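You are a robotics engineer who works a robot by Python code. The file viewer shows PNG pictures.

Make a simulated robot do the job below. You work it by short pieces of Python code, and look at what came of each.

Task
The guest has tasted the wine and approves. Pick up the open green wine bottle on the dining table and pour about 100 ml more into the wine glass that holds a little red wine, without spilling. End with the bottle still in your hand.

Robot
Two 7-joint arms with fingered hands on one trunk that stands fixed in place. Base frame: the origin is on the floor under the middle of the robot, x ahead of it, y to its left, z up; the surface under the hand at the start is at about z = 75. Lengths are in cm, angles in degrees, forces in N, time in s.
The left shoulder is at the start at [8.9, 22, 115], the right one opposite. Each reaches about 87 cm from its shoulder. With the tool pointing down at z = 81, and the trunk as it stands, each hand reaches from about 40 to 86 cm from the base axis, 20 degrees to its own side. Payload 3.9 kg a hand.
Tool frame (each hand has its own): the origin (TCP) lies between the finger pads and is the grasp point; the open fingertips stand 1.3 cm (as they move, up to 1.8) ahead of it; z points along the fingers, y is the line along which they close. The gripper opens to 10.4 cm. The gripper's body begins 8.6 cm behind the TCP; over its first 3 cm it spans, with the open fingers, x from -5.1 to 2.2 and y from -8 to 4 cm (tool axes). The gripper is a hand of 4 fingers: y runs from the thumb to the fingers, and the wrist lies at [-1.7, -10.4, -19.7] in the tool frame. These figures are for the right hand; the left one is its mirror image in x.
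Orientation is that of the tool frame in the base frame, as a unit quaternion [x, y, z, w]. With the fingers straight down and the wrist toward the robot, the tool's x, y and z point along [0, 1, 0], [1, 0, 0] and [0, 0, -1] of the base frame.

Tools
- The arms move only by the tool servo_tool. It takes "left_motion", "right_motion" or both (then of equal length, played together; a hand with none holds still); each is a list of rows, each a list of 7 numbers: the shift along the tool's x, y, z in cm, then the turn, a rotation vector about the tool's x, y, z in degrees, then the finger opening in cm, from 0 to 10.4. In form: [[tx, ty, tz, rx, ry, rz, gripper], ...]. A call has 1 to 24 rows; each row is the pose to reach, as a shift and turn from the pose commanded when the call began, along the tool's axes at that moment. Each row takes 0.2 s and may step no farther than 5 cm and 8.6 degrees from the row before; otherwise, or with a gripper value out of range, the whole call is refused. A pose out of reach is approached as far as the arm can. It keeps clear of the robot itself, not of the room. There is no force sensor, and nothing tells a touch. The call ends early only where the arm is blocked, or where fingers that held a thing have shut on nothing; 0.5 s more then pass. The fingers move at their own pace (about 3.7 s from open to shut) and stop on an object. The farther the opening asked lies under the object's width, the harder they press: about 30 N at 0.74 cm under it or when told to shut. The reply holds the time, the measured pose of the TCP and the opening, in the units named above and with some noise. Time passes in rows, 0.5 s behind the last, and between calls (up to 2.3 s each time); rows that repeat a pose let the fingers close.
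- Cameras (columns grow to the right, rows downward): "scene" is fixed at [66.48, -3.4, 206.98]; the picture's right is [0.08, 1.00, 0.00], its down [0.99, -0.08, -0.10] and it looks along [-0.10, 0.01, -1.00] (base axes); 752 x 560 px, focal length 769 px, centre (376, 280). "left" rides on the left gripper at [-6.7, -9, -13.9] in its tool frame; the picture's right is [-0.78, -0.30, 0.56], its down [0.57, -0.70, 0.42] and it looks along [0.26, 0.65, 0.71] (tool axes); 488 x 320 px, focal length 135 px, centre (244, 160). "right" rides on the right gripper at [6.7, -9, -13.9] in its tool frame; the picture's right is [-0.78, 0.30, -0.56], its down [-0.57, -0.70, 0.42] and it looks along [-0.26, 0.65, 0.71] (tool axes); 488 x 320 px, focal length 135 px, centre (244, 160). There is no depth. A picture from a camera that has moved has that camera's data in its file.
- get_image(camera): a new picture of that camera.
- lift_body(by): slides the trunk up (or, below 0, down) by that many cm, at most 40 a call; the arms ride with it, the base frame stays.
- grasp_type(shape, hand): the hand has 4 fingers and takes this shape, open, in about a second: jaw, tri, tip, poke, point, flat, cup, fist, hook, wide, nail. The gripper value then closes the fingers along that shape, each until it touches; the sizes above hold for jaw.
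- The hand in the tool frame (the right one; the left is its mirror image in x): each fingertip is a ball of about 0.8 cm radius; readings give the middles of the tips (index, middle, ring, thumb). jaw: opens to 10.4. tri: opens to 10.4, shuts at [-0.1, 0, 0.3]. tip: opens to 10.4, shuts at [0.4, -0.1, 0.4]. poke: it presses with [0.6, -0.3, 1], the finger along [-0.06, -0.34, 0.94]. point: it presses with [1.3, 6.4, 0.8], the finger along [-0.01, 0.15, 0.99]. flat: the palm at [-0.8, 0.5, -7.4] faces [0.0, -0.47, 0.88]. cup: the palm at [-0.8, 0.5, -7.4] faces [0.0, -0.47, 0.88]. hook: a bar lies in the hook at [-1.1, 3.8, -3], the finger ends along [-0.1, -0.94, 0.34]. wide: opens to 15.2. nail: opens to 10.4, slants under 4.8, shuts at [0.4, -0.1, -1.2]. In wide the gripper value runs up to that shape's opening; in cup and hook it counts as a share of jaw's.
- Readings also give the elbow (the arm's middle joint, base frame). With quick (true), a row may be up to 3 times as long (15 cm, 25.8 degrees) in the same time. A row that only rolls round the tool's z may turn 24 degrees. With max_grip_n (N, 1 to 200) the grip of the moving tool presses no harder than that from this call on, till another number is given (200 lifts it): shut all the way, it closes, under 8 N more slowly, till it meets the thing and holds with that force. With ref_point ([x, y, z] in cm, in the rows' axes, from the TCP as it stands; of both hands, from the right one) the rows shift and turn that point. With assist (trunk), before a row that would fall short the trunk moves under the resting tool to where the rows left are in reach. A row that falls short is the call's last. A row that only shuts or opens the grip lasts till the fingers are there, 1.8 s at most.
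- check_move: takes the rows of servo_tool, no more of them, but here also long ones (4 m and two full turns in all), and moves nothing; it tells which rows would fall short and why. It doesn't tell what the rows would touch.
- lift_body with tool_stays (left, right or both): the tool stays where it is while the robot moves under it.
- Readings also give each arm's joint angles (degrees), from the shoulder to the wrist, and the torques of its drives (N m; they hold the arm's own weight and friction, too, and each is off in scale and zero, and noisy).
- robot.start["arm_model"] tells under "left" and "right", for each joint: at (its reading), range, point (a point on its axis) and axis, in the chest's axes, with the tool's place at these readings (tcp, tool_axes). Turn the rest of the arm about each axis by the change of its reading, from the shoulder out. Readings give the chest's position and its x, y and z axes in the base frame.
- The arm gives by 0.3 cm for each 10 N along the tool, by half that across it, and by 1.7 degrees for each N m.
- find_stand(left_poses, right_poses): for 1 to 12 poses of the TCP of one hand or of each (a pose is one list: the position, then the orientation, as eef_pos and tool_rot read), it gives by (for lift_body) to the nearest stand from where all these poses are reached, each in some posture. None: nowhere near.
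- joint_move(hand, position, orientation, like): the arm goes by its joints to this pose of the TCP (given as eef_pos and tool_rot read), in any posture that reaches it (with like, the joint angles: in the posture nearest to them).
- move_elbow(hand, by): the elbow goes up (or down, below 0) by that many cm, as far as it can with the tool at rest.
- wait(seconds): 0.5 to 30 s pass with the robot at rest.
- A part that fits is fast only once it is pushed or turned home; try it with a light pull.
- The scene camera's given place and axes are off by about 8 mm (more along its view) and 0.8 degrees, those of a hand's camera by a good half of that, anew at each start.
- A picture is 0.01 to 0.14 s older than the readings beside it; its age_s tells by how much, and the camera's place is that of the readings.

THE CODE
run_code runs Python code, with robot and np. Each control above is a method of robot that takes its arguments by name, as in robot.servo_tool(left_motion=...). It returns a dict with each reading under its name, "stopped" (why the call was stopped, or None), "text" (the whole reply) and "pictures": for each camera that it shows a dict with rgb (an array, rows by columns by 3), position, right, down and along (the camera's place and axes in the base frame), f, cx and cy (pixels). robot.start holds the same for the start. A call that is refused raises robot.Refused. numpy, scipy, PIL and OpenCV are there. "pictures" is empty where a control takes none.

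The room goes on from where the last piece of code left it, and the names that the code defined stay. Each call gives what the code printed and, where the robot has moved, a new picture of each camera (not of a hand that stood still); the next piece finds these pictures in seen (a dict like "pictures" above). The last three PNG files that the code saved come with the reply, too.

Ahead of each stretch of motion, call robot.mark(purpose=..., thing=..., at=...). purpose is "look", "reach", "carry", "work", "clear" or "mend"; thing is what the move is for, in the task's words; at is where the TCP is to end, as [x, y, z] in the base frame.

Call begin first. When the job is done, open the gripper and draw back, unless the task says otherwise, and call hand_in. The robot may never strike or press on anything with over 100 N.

Request:
begin()

```text
The code runs in /workdir/runs/start0.
clock: 0.0
left_eef_pos: [54.86, 16.96, 117.26]
left_tool_rot: [0.708, 0.706, 0.0, 0.0]
left_grip_width: 10.37
left_shape: jaw
left_fingertips: [[-1.11, 5.94, 0.31], [1.17, 6.01, 0.46], [3.51, 5.96, 0.07], [0.05, -5.92, 0.15]]
left_joint angles: [64.8, 57.3, -23.2, 119.4, 65.2, -110.2, 57.0]
left_joint torques: [13.36, 5.74, 7.37, -0.24, -1.24, 0.49, 0.11]
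left_elbow: [30.77, 41.0, 113.39]
right_eef_pos: [56.97, -22.31, 111.34]
right_tool_rot: [0.707, 0.707, 0.0, 0.0]
right_grip_width: 10.38
right_shape: jaw
right_fingertips: [[1.13, 5.92, 0.31], [-1.1, 6.03, 0.36], [-3.49, 5.87, 0.01], [-0.01, -6.0, 0.04]]
right_joint angles: [50.0, 57.1, -16.8, 119.7, 57.3, -104.6, 47.8]
right_joint torques: [17.31, 7.32, 9.07, 0.85, -1.04, 0.7, -0.2]
right_elbow: [27.8, -42.65, 108.17]
trunk travel left (down, up): [-59.2, 34.8]
chest position: [0.01, -0.01, 113.85]
chest axes: [[1.0, -0.0002, -0.0002], [0.0002, 1.0, 0.0], [0.0002, 0.0, 1.0]]
at 0 s; pictures: scene, right, left
```

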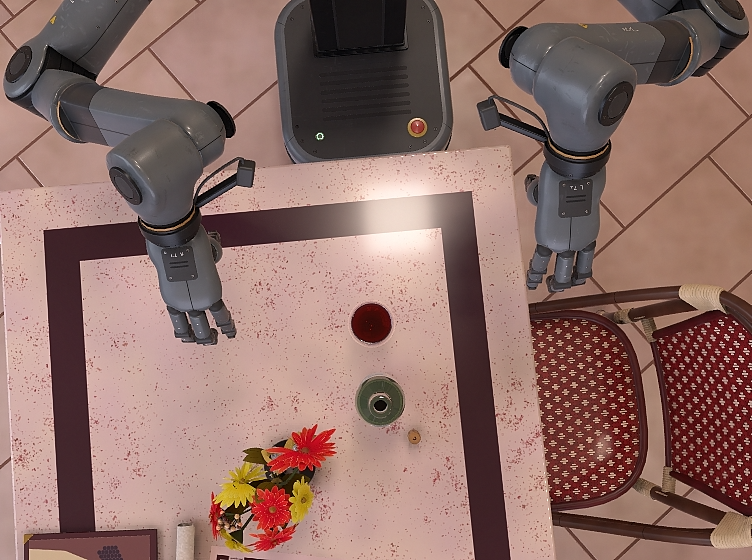

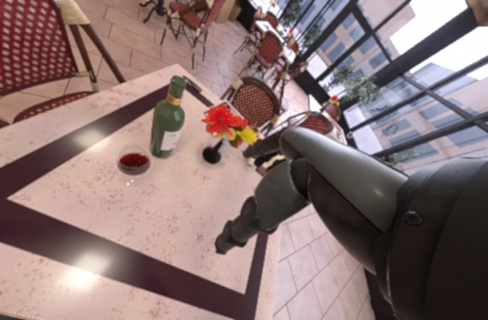

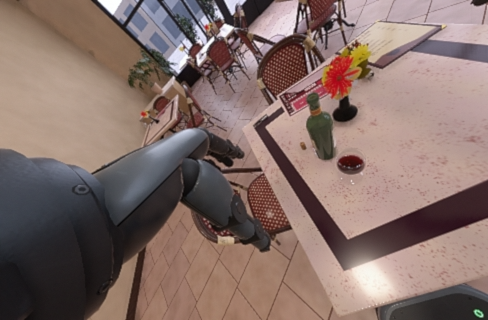

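```python
from PIL import Image
import json
S=robot.start
print(S.keys())
for k,p in S['pictures'].items():
    print(k,{a:(np.round(b,3).tolist() if a!='rgb' else b.shape) for a,b in p.items()})
def crop(p,box,s,name):
    im=Image.fromarray(np.asarray(p['rgb']).astype(np.uint8)).crop(box); im=im.resize((im.width*s,im.height*s),Image.BICUBIC); im.save(name)
crop(S['pictures']['scene'],(320,280,450,460),6,'a.png')
crop(S['pictures']['right'],(100,60,240,200),7,'b.png')
crop(S['pictures']['left'],(280,70,390,200),7,'c.png')
print(S['arm_model'])
```

```text
dict_keys(['stopped', 'text', 'clock', 'left_eef_pos', 'left_tool_rot', 'left_grip_width', 'left_shape', 'left_fingertips', 'left_joint angles', 'left_joint torques', 'left_elbow', 'right_eef_pos', 'right_tool_rot', 'right_grip_width', 'right_shape', 'right_fingertips', 'right_joint angles', 'right_joint torques', 'right_elbow', 'trunk travel left (down, up)', 'chest position', 'chest axes', 'pictures', 'arm_model'])
scene {'position': [66.48, -3.4, 206.98], 'right': [0.077, 0.997, 0.0], 'down': [0.992, -0.076, -0.098], 'along': [-0.097, 0.008, -0.995], 'f': 769.3, 'cx': 376.0, 'cy': 280.0, 'age_s': 0.035, 'rgb': (560, 752, 3)}
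right {'position': [48.11, -15.63, 125.06], 'right': [0.295, -0.776, 0.557], 'down': [-0.701, -0.572, -0.426], 'along': [0.649, -0.264, -0.713], 'f': 134.9, 'cx': 244.0, 'cy': 160.0, 'age_s': 0.051, 'rgb': (320, 488, 3)}
left {'position': [46.03, 10.25, 131.15], 'right': [-0.297, -0.776, -0.557], 'down': [-0.701, 0.573, -0.425], 'along': [0.649, 0.264, -0.714], 'f': 134.9, 'cx': 244.0, 'cy': 160.0, 'age_s': 0.051, 'rgb': (320, 488, 3)}
{'left': {'at': [64.8, 57.31, -23.24, 119.42, 65.16, -110.17, 56.97], 'range': [[-66.0, 170.0], [-23.0, 147.0], [-147.0, 147.0], [2.0, 144.0], [-164.0, 164.0], [-115.0, 115.0], [-172.0, 172.0]], 'point': [[6.98, 15.36, 0.01], [8.84, 21.96, 1.14], [14.84, 28.13, 0.09], [30.7, 41.05, -0.56], [35.59, 33.58, 6.37], [44.38, 18.7, 23.0], [47.69, 18.7, 18.61]], 'axis': [[0.0001, -0.9553, -0.2955], [0.4256, -0.2674, 0.8645], [-0.6919, -0.7118, 0.1205], [0.3679, -0.4913, -0.7895], [-0.2012, 0.7869, -0.5834], [-0.6694, -0.5452, -0.5047], [-0.602, -0.0001, 0.7985]], 'slides': [False, False, False, False, False, False, False], 'tcp': [54.83, 17.02, 3.35], 'tool_axes': [[-0.0002, 1.0, 0.0], [1.0, 0.0002, 0.0002], [0.0002, 0.0, -1.0]]}, 'right': {'at': [50.0, 57.05, -16.79, 119.67, 57.34, -104.62, 47.81], 'range': [[-66.0, 170.0], [-23.0, 147.0], [-147.0, 147.0], [2.0, 144.0], [-164.0, 164.0], [-115.0, 115.0], [-172.0, 172.0]], 'point': [[6.98, -15.35, 0.01], [8.55, -22.09, 0.71], [13.65, -28.66, -1.73], [27.81, -42.84, -5.89], [34.45, -36.4, 0.62], [46.6, -23.91, 17.1], [49.91, -23.91, 12.71]], 'axis': [[-0.0001, -0.9553, 0.2955], [-0.6426, -0.2264, -0.732], [0.5881, -0.7581, -0.2818], [-0.2846, -0.5201, 0.8053], [0.3668, 0.7171, 0.5927], [0.5921, -0.6713, 0.4459], [0.6017, 0.0003, -0.7987]], 'slides': [False, False, False, False, False, False, False],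 'tcp': [57.04, -22.23, -2.56], 'tool_axes': [[-0.0005, 1.0, 0.0], [1.0, 0.0005, -0.0001], [-0.0001, 0.0, -1.0]]}}
at 0 s; pictures: a.png, b.png, c.png
```

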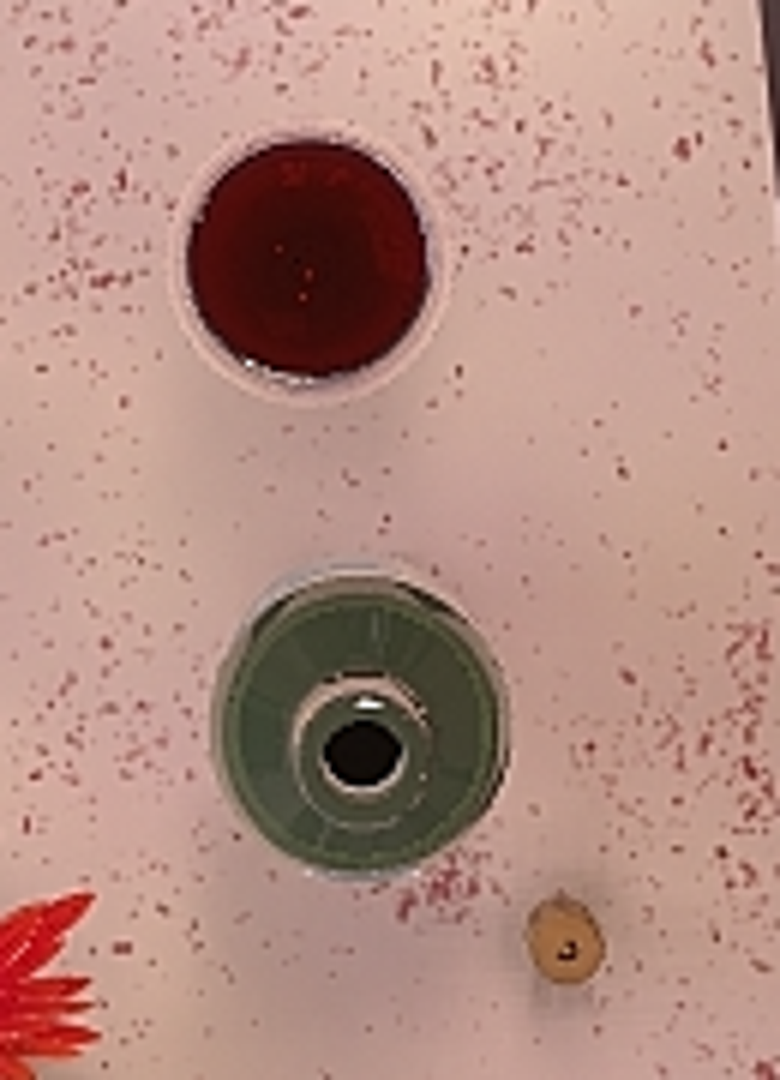

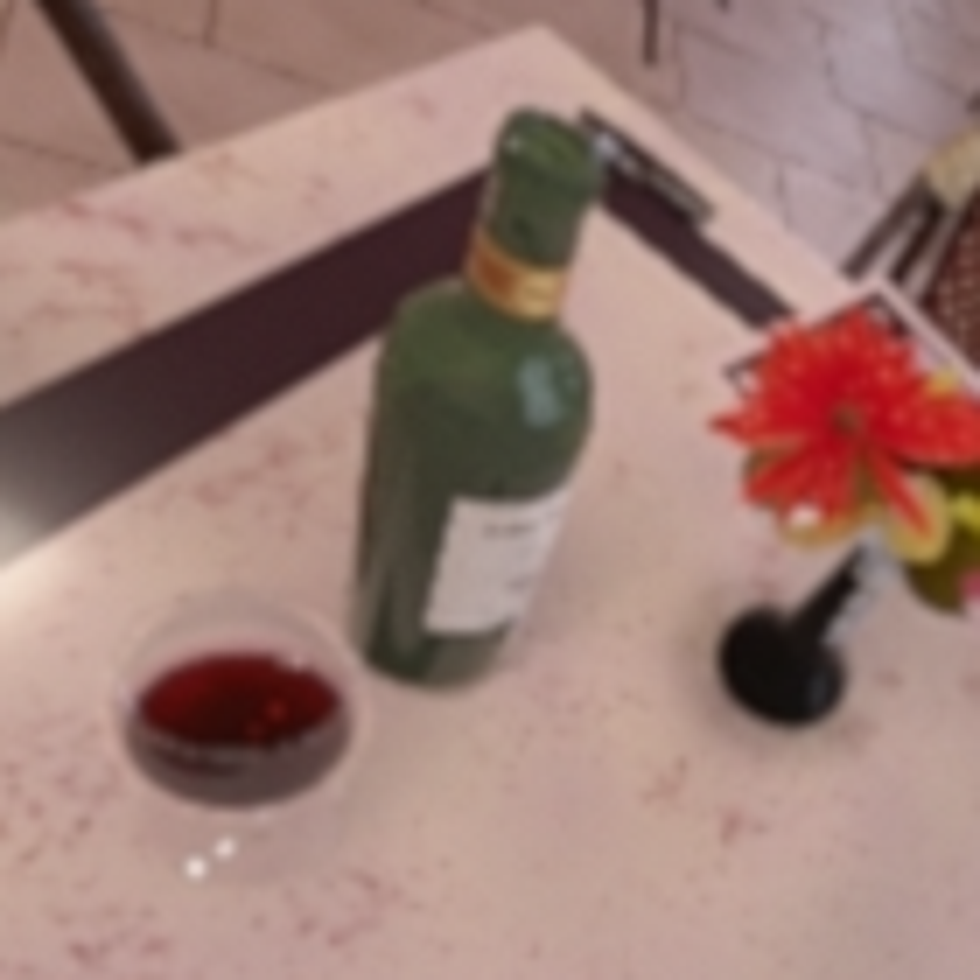

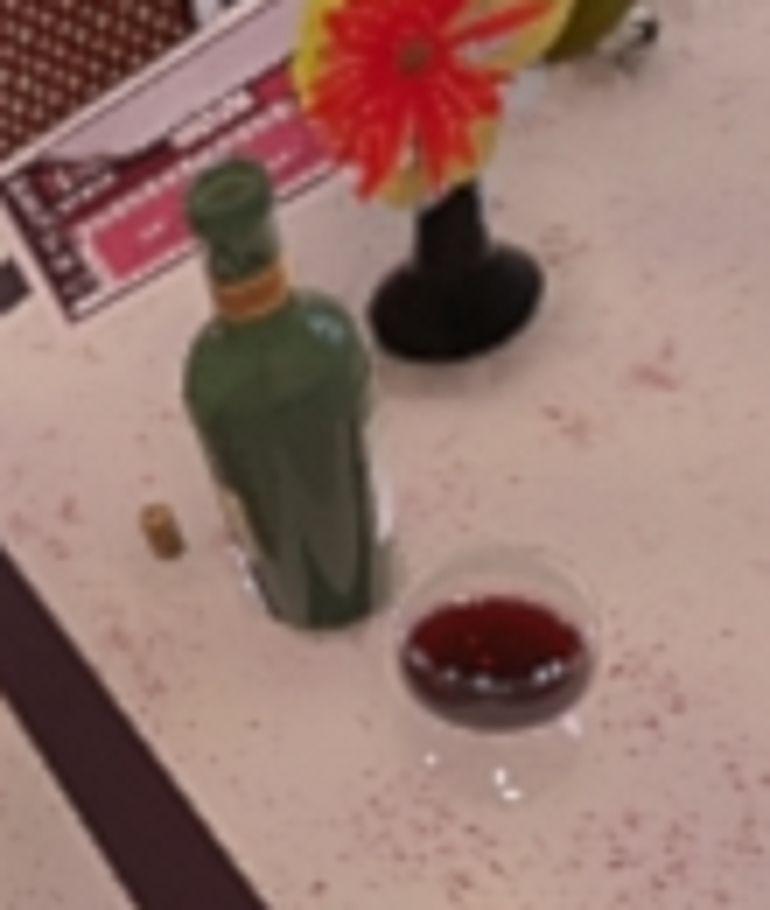

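```python
from scipy.spatial.transform import Rotation as Rot
import cv2
def ray(p,u,v):
    d=np.array(p['along'])+np.array(p['right'])*(u-p['cx'])/p['f']+np.array(p['down'])*(v-p['cy'])/p['f']
    return np.array(p['position'],float),d/np.linalg.norm(d)
def proj(p,X):
    d=np.asarray(X,float)-np.array(p['position']); z=d@np.array(p['along'])
    return np.stack([p['cx']+p['f']*(d@np.array(p['right']))/z,p['cy']+p['f']*(d@np.array(p['down']))/z],-1)
def tri(obs):
    A=np.zeros((3,3));b=np.zeros(3)
    for p,u,v in obs:
        o,d=ray(p,u,v);M=np.eye(3)-np.outer(d,d);A+=M;b+=M@o
    X=np.linalg.solve(A,b)
    return X,[np.round(proj(p,X)-[u,v],1).tolist() for p,u,v in obs]
def onz(p,u,v,z):
    o,d=ray(p,u,v);return o+d*(z-o[2])/d[2]
def avg(cam,n=6):
    ims=[]
    for i in range(n):
        r=robot.get_image(camera=cam); p=r['pictures'][cam]; ims.append(np.asarray(p['rgb'],float))
    p=dict(p);p['rgb']=np.mean(ims,0);return p
P0={c:avg(c,8) for c in ['scene','left','right']}
sc,L,Rr=P0['scene'],P0['left'],P0['right']
print('mouth',tri([(sc,380.3,405.3),(Rr,178.6,80.7),(L,312.9,96.9)]))
print('wine',tri([(sc,371.3,323),(Rr,134,160),(L,351,161.4)]))
print('cork',tri([(sc,414.5,437.5),(L,302.5,143.8)]))
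def crop(p,box,s,name,enh=None):
    a=np.asarray(p['rgb'],np.float32)[box[1]:box[3],box[0]:box[2]]
    a=cv2.resize(a,None,fx=s,fy=s,interpolation=cv2.INTER_CUBIC)
    if enh: 
        m=np.median(a.reshape(-1,3),0); a=(a-m)*enh+140
    im=Image.fromarray(np.clip(a,0,255).astype(np.uint8))
    if name: im.save(name)
    return im
crop(sc,(335,285,410,360),12,'a.png',3)
crop(Rr,(105,130,165,200),14,'b.png',4)
crop(L,(322,135,382,205),14,'c.png',4)
```

```text
mouth (array([ 73.19390935,  -3.19852201, 104.84783777]), [[1.1, 1.3], [-1.1, 0.1], [1.0, -0.9]])
wine (array([61.59056168, -3.41177164, 86.29958317]), [[2.2, 1.3], [-0.2, 0.3], [1.5, -0.3]])
cork (array([80.28795911,  2.04542549, 79.75453924]), [[1.3, 0.4], [0.5, -0.2]])
at 0 s; pictures: a.png, b.png, c.png
```

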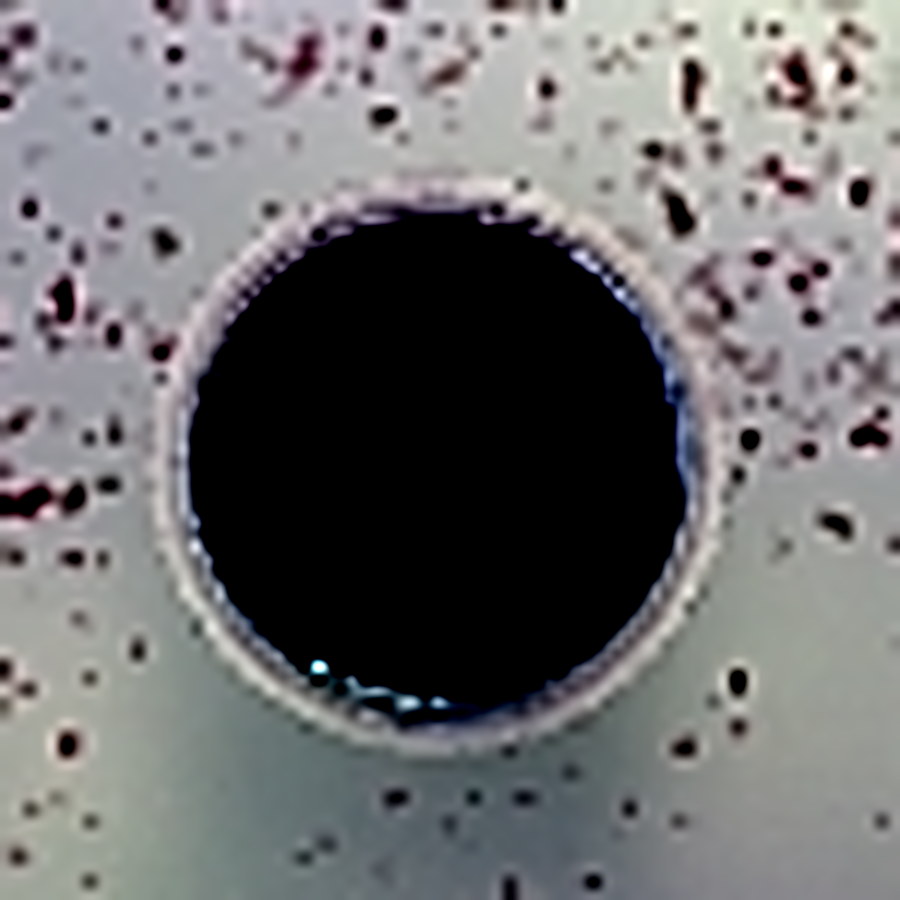

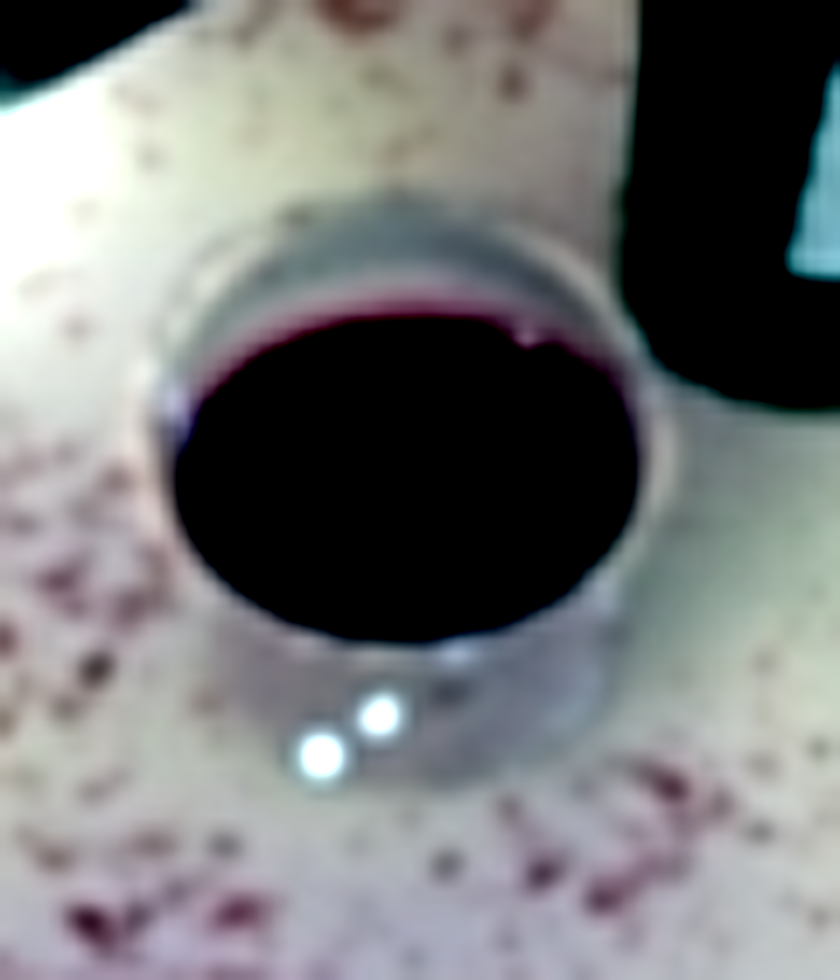

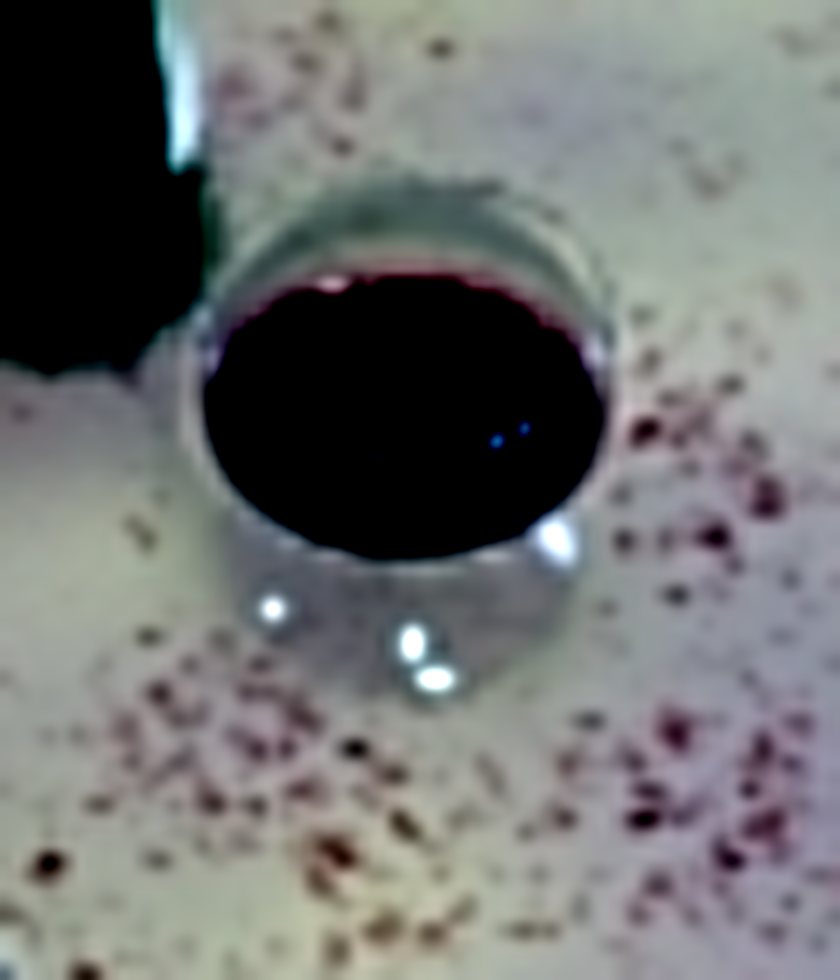

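```python
from PIL import ImageDraw
def circ(c,r,ax=(0,0,1),n=60):
    ax=np.array(ax,float);ax/=np.linalg.norm(ax)
    a=np.cross(ax,[1,0,0] if abs(ax[0])<.9 else [0,1,0]);a/=np.linalg.norm(a);b=np.cross(ax,a)
    t=np.linspace(0,2*np.pi,n);return np.array(c)+r*(np.outer(np.cos(t),a)+np.outer(np.sin(t),b))
def over(p,box,s,curves,name,enh=None,cols=None):
    im=crop(p,box,s,None,enh);d=ImageDraw.Draw(im)
    C=cols or ['cyan','yellow','lime','blue','magenta','orange','white']
    for i,c in enumerate(curves):
        uv=(proj(p,c)-box[:2])*s
        d.line([tuple(x) for x in uv],fill=C[i%len(C)],width=1)
    if name: im.save(name)
    return im
print('rim',tri([(sc,371.6,323.8),(Rr,133.5,154.8),(L,351.3,156.7)]))
print('surf',tri([(sc,371.5,323.3),(Rr,134,163),(L,351,164)]))
print('foot',tri([(sc,371.5,321),(Rr,134.5,176),(L,350.5,175.5)]))
# table plane from shared features: inner corner of the dark band
print('band inner corner',tri([(sc,441.5,228),(L,347.5,238),(Rr,7,199)]))
print('band outer corner',tri([(sc,472,191.5),(L,343,270)]))
crop(Rr,(105,130,165,200),14,'b.png',1.6)
crop(L,(322,135,382,205),14,'c.png',1.6)
crop(L,(240,20,488,320),4,'a.png')
```

```text
rim (array([61.69927688, -3.41892409, 89.05339966]), [[1.9, 0.5], [0.4, 0.1], [1.1, -0.2]])
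surf (array([61.56041059, -3.39360477, 84.52852871]), [[2.2, 1.2], [-0.2, 0.3], [1.4, -0.3]])
foot (array([61.13189113, -3.3392818 , 75.66188343]), [[2.5, 3.1], [-1.3, 0.3], [2.4, -0.2]])
band inner corner (array([46.11915056,  9.83853511, 75.9189827 ]), [[2.1, 3.2], [2.9, 1.3], [-1.3, -0.2]])
band outer corner (array([41.27715374, 14.90730116, 83.36524309]), [[4.0, 0.8], [3.1, -0.0]])
at 0 s; pictures: b.png, c.png, a.png
```

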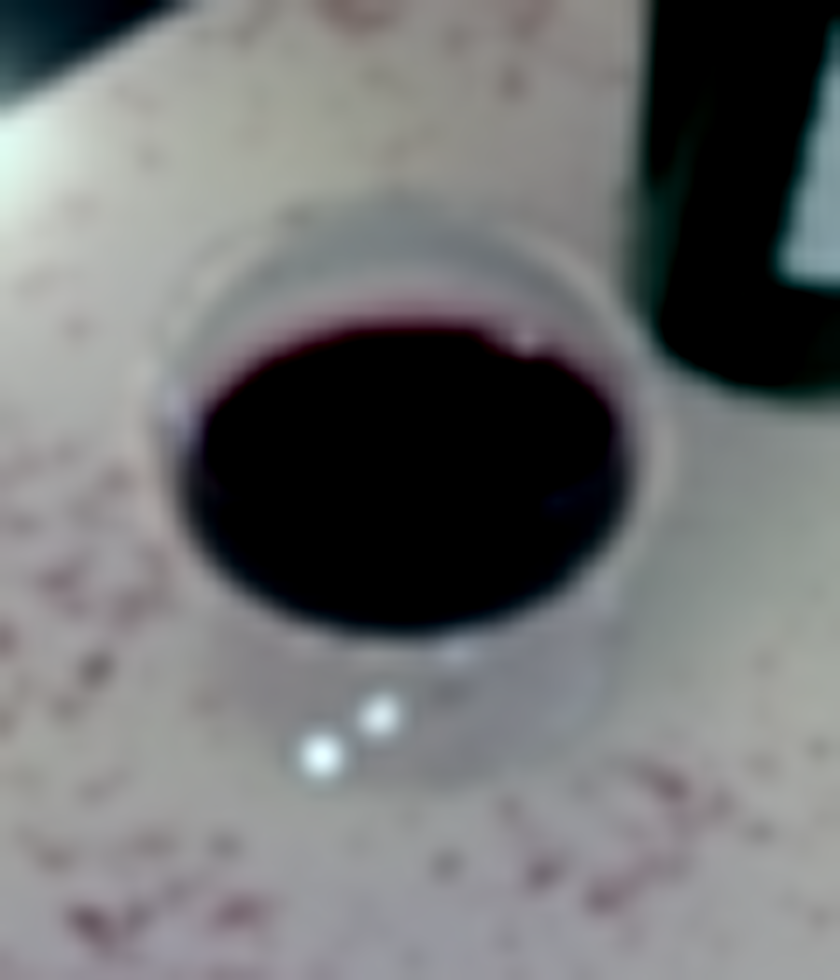

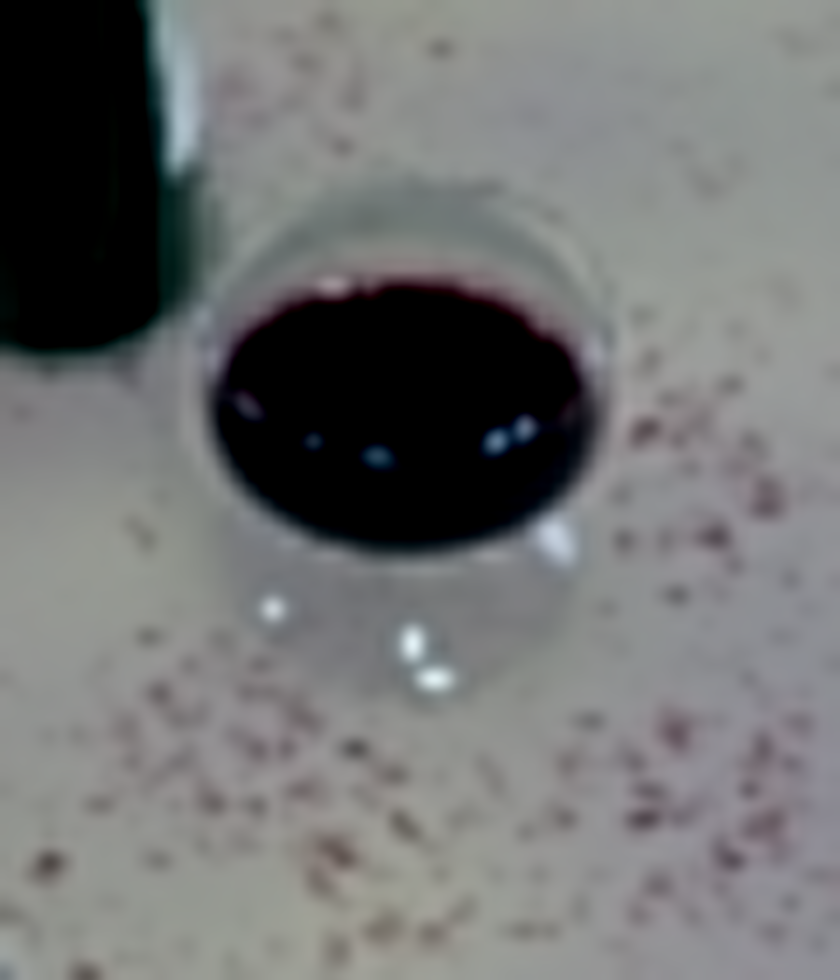

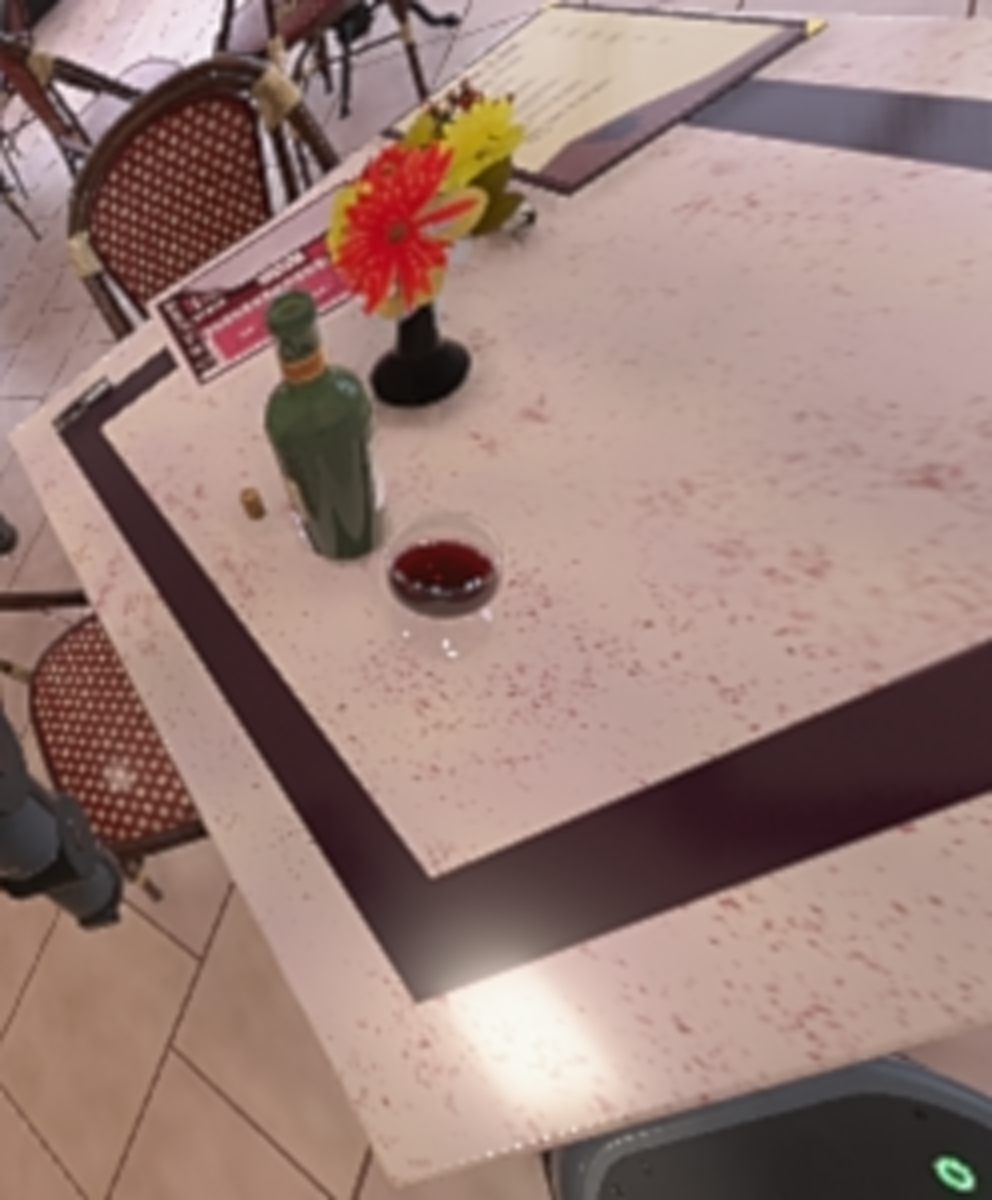

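```python
G=np.array([61.6,-3.4]);B=np.array([73.1,-3.2])
def gl(zr=89,rr=3.3,zs=84.5,rs=3.2,G=G): return [circ([*G,zr],rr),circ([*G,zs],rs),circ([*G,75.3],3.3)]
def hcat(ims,name):
    W=sum(i.width for i in ims);H=max(i.height for i in ims);o=Image.new('RGB',(W,H));x=0
    for i in ims:o.paste(i,(x,0));x+=i.width
    o.save(name)
hcat([over(Rr,(105,130,165,200),11,gl(),None),over(L,(322,135,382,205),11,gl(),None)],'a.png')
bt=[circ([*B,z],r) for z,r in [(75,3.7),(85,3.7),(95,3.7),(99,1.6),(104.8,1.6)]]
hcat([over(Rr,(135,65,205,170),9,bt,None),over(L,(285,80,355,170),10,bt,None)],'b.png')
over(sc,(335,285,425,440),6,gl()+bt,'c.png')
print('flower',tri([(sc,303,450),(L,339,77.7),(Rr,221,120)]))
print('vase base',tri([(L,345.2,111),(Rr,211.8,155)]))
```

```text
flower (array([ 78.89670796, -14.15280592,  98.93462141]), [[2.2, 1.6], [1.6, -0.9], [-0.3, 0.1]])
vase base (array([ 83.77970819, -19.04402687,  76.50341326]), [[0.3, 0.5], [0.4, -0.5]])
at 0 s; pictures: a.png, b.png, c.png
```

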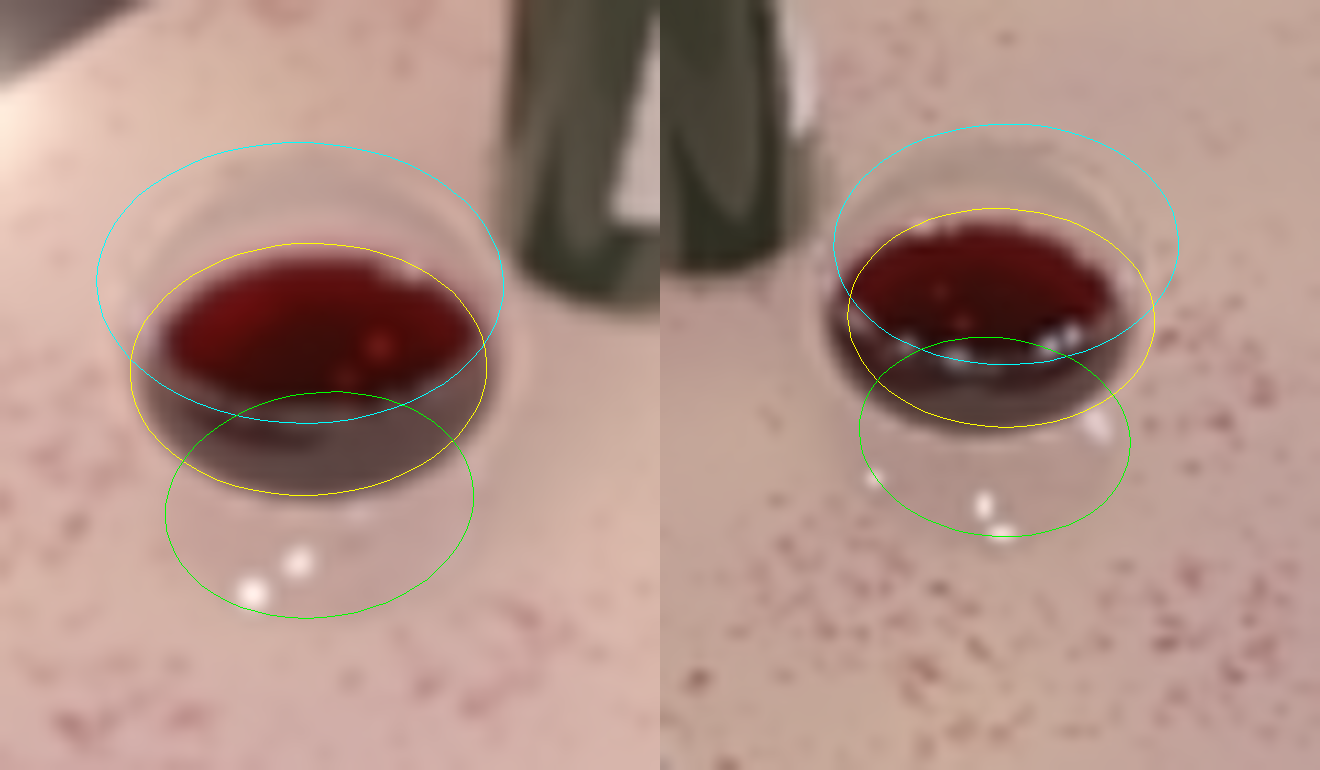

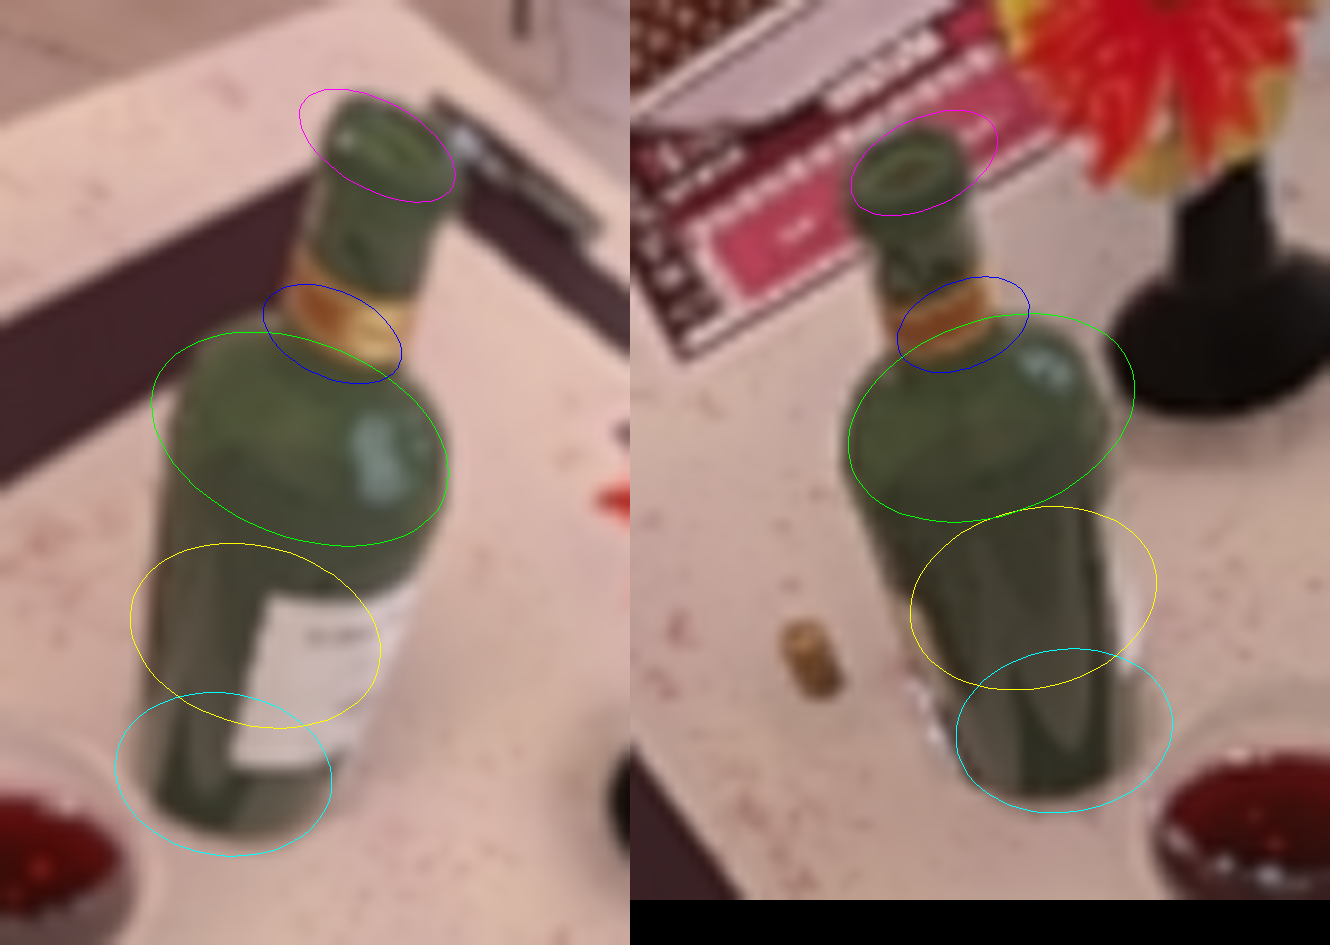

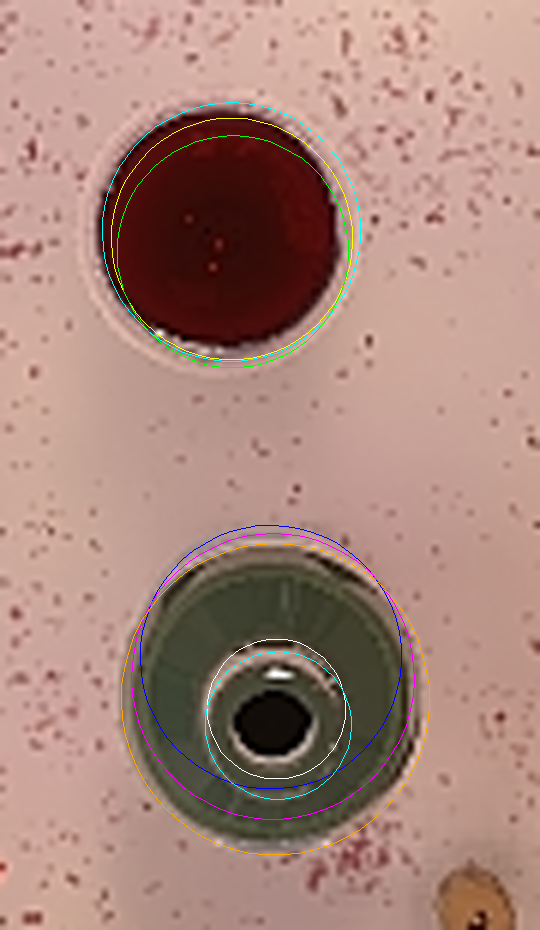

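```python
cmd={h:[np.array(S[h+'_eef_pos'],float),Rot.from_quat(S[h+'_tool_rot'])] for h in ['left','right']}
from scipy.spatial.transform import Slerp
def rows_for(h,poses):
    p0,R0=cmd[h];out=[]
    for p,R,g in poses:
        out.append([*map(float,R0.inv().apply(np.array(p)-p0)),*map(float,(R0.inv()*R).as_rotvec(degrees=True)),float(g)])
    return out
Rg=Rot.from_matrix(np.array([[0,0,-1],[1,0,0],[0,-1,0]],float).T)
m_t=np.array([-16.8,0,-2.8])
def pourpose(th,lip,az,yaw,m_t=m_t):
    d=np.array([np.cos(np.radians(az)),np.sin(np.radians(az)),0])
    T=Rot.from_rotvec(np.cross([0,0,1],d)*np.radians(th))
    R=T*Rot.from_euler('z',yaw,degrees=True)*Rg
    m=np.array(lip)-1.2*T.apply(d)
    return m-R.apply(m_t),R
for az,yaw in [(217,0),(235,15),(250,30),(270,50)]:
    d=np.array([np.cos(np.radians(az)),np.sin(np.radians(az)),0])
    poses=[([73.4,10,88],Rg,10.4),([73.4,-6,88],Rg,10.4),([73.4,-4,94],Rg,7)]
    for th,z in [(30,104),(60,94),(75,91),(90,90.5),(100,90.5)]:
        p,R=pourpose(th,np.array([*G,z])-d*1,az,yaw);poses.append((p,R,7))
        print(th,np.round(p,1),'wrist',np.round(p+R.apply([1.7,-10.4,-19.7]),1),'cam',np.round(p+R.apply([-6.7,-9,-13.9]),1))
    r=robot.check_move(left_motion=rows_for('left',poses));print(az,yaw,r['text'])
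```

```text
30 [70.1  0.2 89.2] wrist [60.  20.1 89.5] cam [58.3 12.  95.6]
60 [75.2  4.  85.2] wrist [64.5 23.5 87.4] cam [61.1 14.1 89.5]
75 [76.6  5.1 86.2] wrist [65.4 24.2 89.2] cam [61.7 14.6 89.1]
90 [77.2  5.5 90. ] wrist [65.3 24.1 93.6] cam [61.9 14.7 91.2]
100 [77.   5.4 92.9] wrist [64.6 23.6 96.7] cam [61.7 14.5 92.9]
217 0 every row is in reach
left fingertips at the last pose, as now bent (base frame): [[77.8, 1.3, 97.2], [79.7, 2.6, 97.6], [81.3, 4.3, 98.3], [75.6, 8.9, 88.2]]
30 [68.5  2.6 89.2] wrist [53.4 19.2 90. ] cam [54.1 10.8 96. ]
60 [72.1  7.9 85.1] wrist [56.5 23.5 88.3] cam [55.9 13.4 90.2]
75 [73.1  9.4 86.1] wrist [57.  24.2 90.2] cam [56.3 13.9 89.8]
90 [73.6 10.  89.9] wrist [56.7 23.8 94.6] cam [56.3 13.9 91.9]
100 [73.5  9.8 92.8] wrist [56.1 23.  97.7] cam [56.  13.6 93.7]
235 15 every row is in reach
left fingertips at the last pose, as now bent (base frame): [[75.7, 6.1, 96.9], [77.1, 7.8, 97.3], [78.2, 9.9, 98.0], [70.8, 12.8, 88.2]]
30 [66.7  4.2 89.2] wrist [47.9 16.3 90. ] cam [50.7  8.3 96. ]
60 [68.8 10.2 85.1] wrist [49.7 21.2 88.3] cam [51.8 11.3 90.2]
75 [69.5 11.9 86.1] wrist [50.  22.  90.2] cam [52.  11.9 89.8]
90 [69.7 12.6 89.9] wrist [49.8 21.6 94.6] cam [52.  11.9 91.9]
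100 [69.7 12.5 92.8] wrist [49.5 20.7 97.7] cam [51.8 11.5 93.7]
250 30 every row is in reach
left fingertips at the last pose, as now bent (base frame): [[72.8, 9.4, 96.9], [73.7, 11.4, 97.3], [74.2, 13.7, 98.0], [66.4, 14.6, 88.2]]
30 [63.7  5.5 89.2] wrist [42.  10.4 90. ] cam [47.3  3.9 96. ]
60 [63.7 11.8 85.1] wrist [42.  15.7 88.3] cam [47.3  7.1 90.2]
75 [63.7 13.7 86.1] wrist [42.  16.5 90.2] cam [47.3  7.7 89.8]
90 [63.7 14.4 89.9] wrist [42.  16.1 94.6] cam [47.3  7.7 91.9]
100 [63.7 14.2 92.8] wrist [42.  15.1 97.7] cam [47.3  7.3 93.7]
270 50 every row is in reach
left fingertips at the last pose, as now bent (base frame): [[67.8, 12.4, 96.9], [67.9, 14.7, 97.3], [67.6, 17.0, 98.0], [60.0, 15.1, 88.2]]
at 0 s; pictures: scene
```

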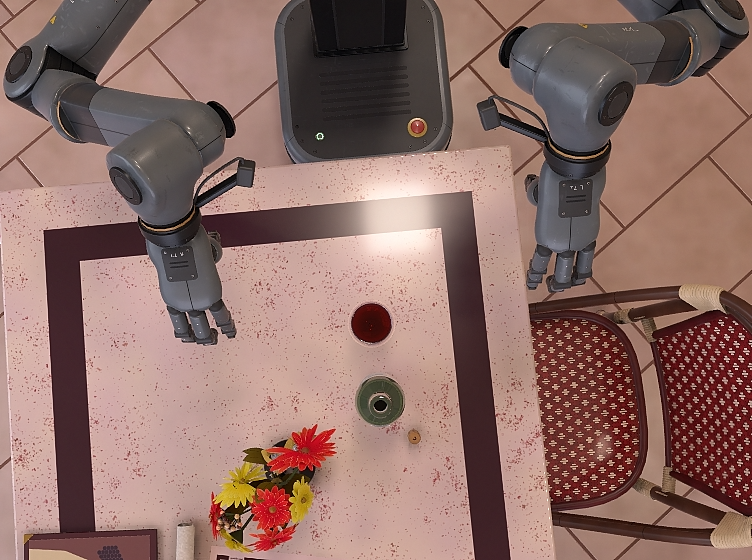

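```python
last={}
def run(h,poses,**kw):
    r=robot.servo_tool(**{h+'_motion':rows_for(h,poses)},**kw)
    if r['stopped']:
        print('STOPPED',r['stopped'],r['text'])
        cmd[h]=[np.array(r[h+'_eef_pos']),Rot.from_quat(r[h+'_tool_rot'])]
    else: cmd[h]=[np.array(poses[-1][0],float),poses[-1][1]]
    last['r']=r
    return r
def rep(r,h='left'):
    Rm=Rot.from_quat(r[h+'_tool_rot'])
    print('t',r['clock'],'pos',r[h+'_eef_pos'],'err',np.round(np.array(r[h+'_eef_pos'])-cmd[h][0],2),'roterr',np.round((Rm*cmd[h][1].inv()).as_rotvec(degrees=True),2),'grip',r[h+'_grip_width'])
    print(' tips',r[h+'_fingertips'],'\n q',r[h+'_joint angles'],'tau',r[h+'_joint torques'],'elbow',r[h+'_elbow'],'chest',r['chest position'])
def ease(t,k=0.6): return (1-k)*t+k*(3*t*t-2*t**3)
def path(h,p1,R1,g,n,via=None,k=0.6):
    p0,R0=cmd[h];sl=Slerp([0,1],Rot.concatenate([R0,R1]));p1=np.array(p1,float);out=[]
    via=(p0+p1)/2 if via is None else np.array(via,float)
    for i in range(1,n+1):
        s=ease(i/n,k);out.append(((1-s)**2*p0+2*s*(1-s)*via+s*s*p1,sl(min(s,1)),g))
    return out
robot.mark(purpose='reach',thing='open green wine bottle',at=[73.4,11,88])
r=run('left',path('left',[73.4,11,88],Rg,10.4,16,via=[70,18,98]));rep(r)
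```

```text
t 3.8 pos [73.46, 11.09, 88.1] err [0.06 0.09 0.1 ] roterr [0.11 0.23 0.11] grip 10.37
 tips [[-1.11, 5.94, 0.31], [1.17, 6.01, 0.46], [3.51, 5.96, 0.07], [0.05, -5.92, 0.15]] 
 q [38.9, 18.5, 1.0, 51.7, 106.7, -54.4, 1.4] tau [16.01, 6.63, 2.2, 8.46, 0.75, 0.14, 0.06] elbow [28.64, 29.17, 94.87] chest [0.09, 0.01, 113.96]
at 4 s; pictures: scene, left
```

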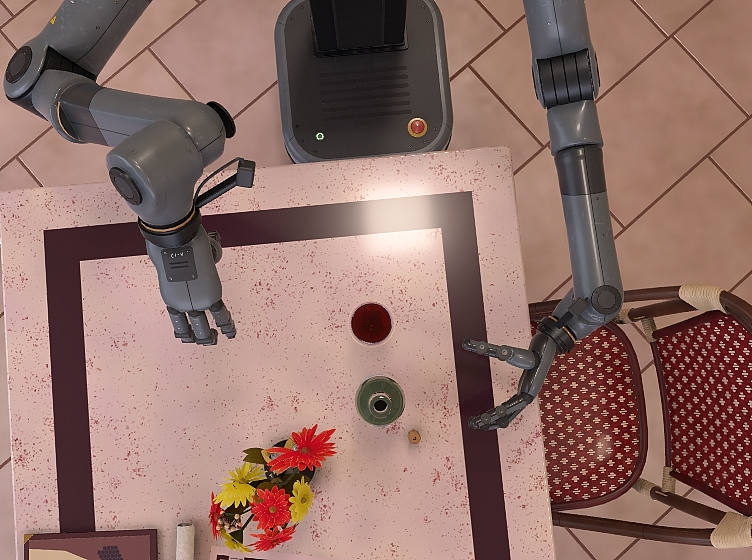

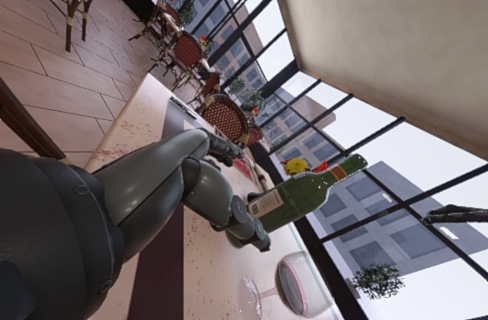

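```python
L1=avg('left',8);sc1=avg('scene',4);r1=r
def virt(p,X,f=2000,W=800,H=800,level=True):
    o=np.array(p['position'],float);a=np.array(X,float)-o
    a0=a.copy()
    if level:a[2]=0
    a/=np.linalg.norm(a);rt=np.cross(a,[0,0,1]);rt/=np.linalg.norm(rt);dn=np.cross(a,rt)
    cx=W/2;cy=H/2-f*(a0@dn)/(a0@a)
    u,v=np.meshgrid(np.arange(W)+.5,np.arange(H)+.5)
    d=a+((u-cx)/f)[...,None]*rt+((v-cy)/f)[...,None]*dn
    uv=proj(p,o+d)-0.5
    im=cv2.remap(np.asarray(p['rgb'],np.float32),uv[...,0].astype(np.float32),uv[...,1].astype(np.float32),cv2.INTER_CUBIC)
    return dict(rgb=im,position=o,right=rt,down=dn,along=a,f=f,cx=cx,cy=cy)
def show(v,curves,name,enh=None,cols=None):
    H,W=v['rgb'].shape[:2];return over(v,(0,0,W,H),1,curves,name,enh,cols)
vg=virt(L1,[*G,82],1300,600,900)
hcat([show(vg,[],None),show(vg,gl(),None)],'a.png')
vb=virt(L1,[*B,90],750,500,1000)
hcat([show(vb,[],None),show(vb,bt,None)],'b.png')
Rm=Rot.from_quat(r['left_tool_rot']);tips=np.array(r['left_eef_pos'])+Rm.apply(r['left_fingertips'])
over(sc1,(340,285,590,460),5,[circ(t,.8) for t in tips]+[circ(np.array(r['left_eef_pos'])+Rm.apply([0,0,-2.8]),3.6)],'c.png')
```

```text
at 4 s; pictures: a.png, b.png, c.png
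```

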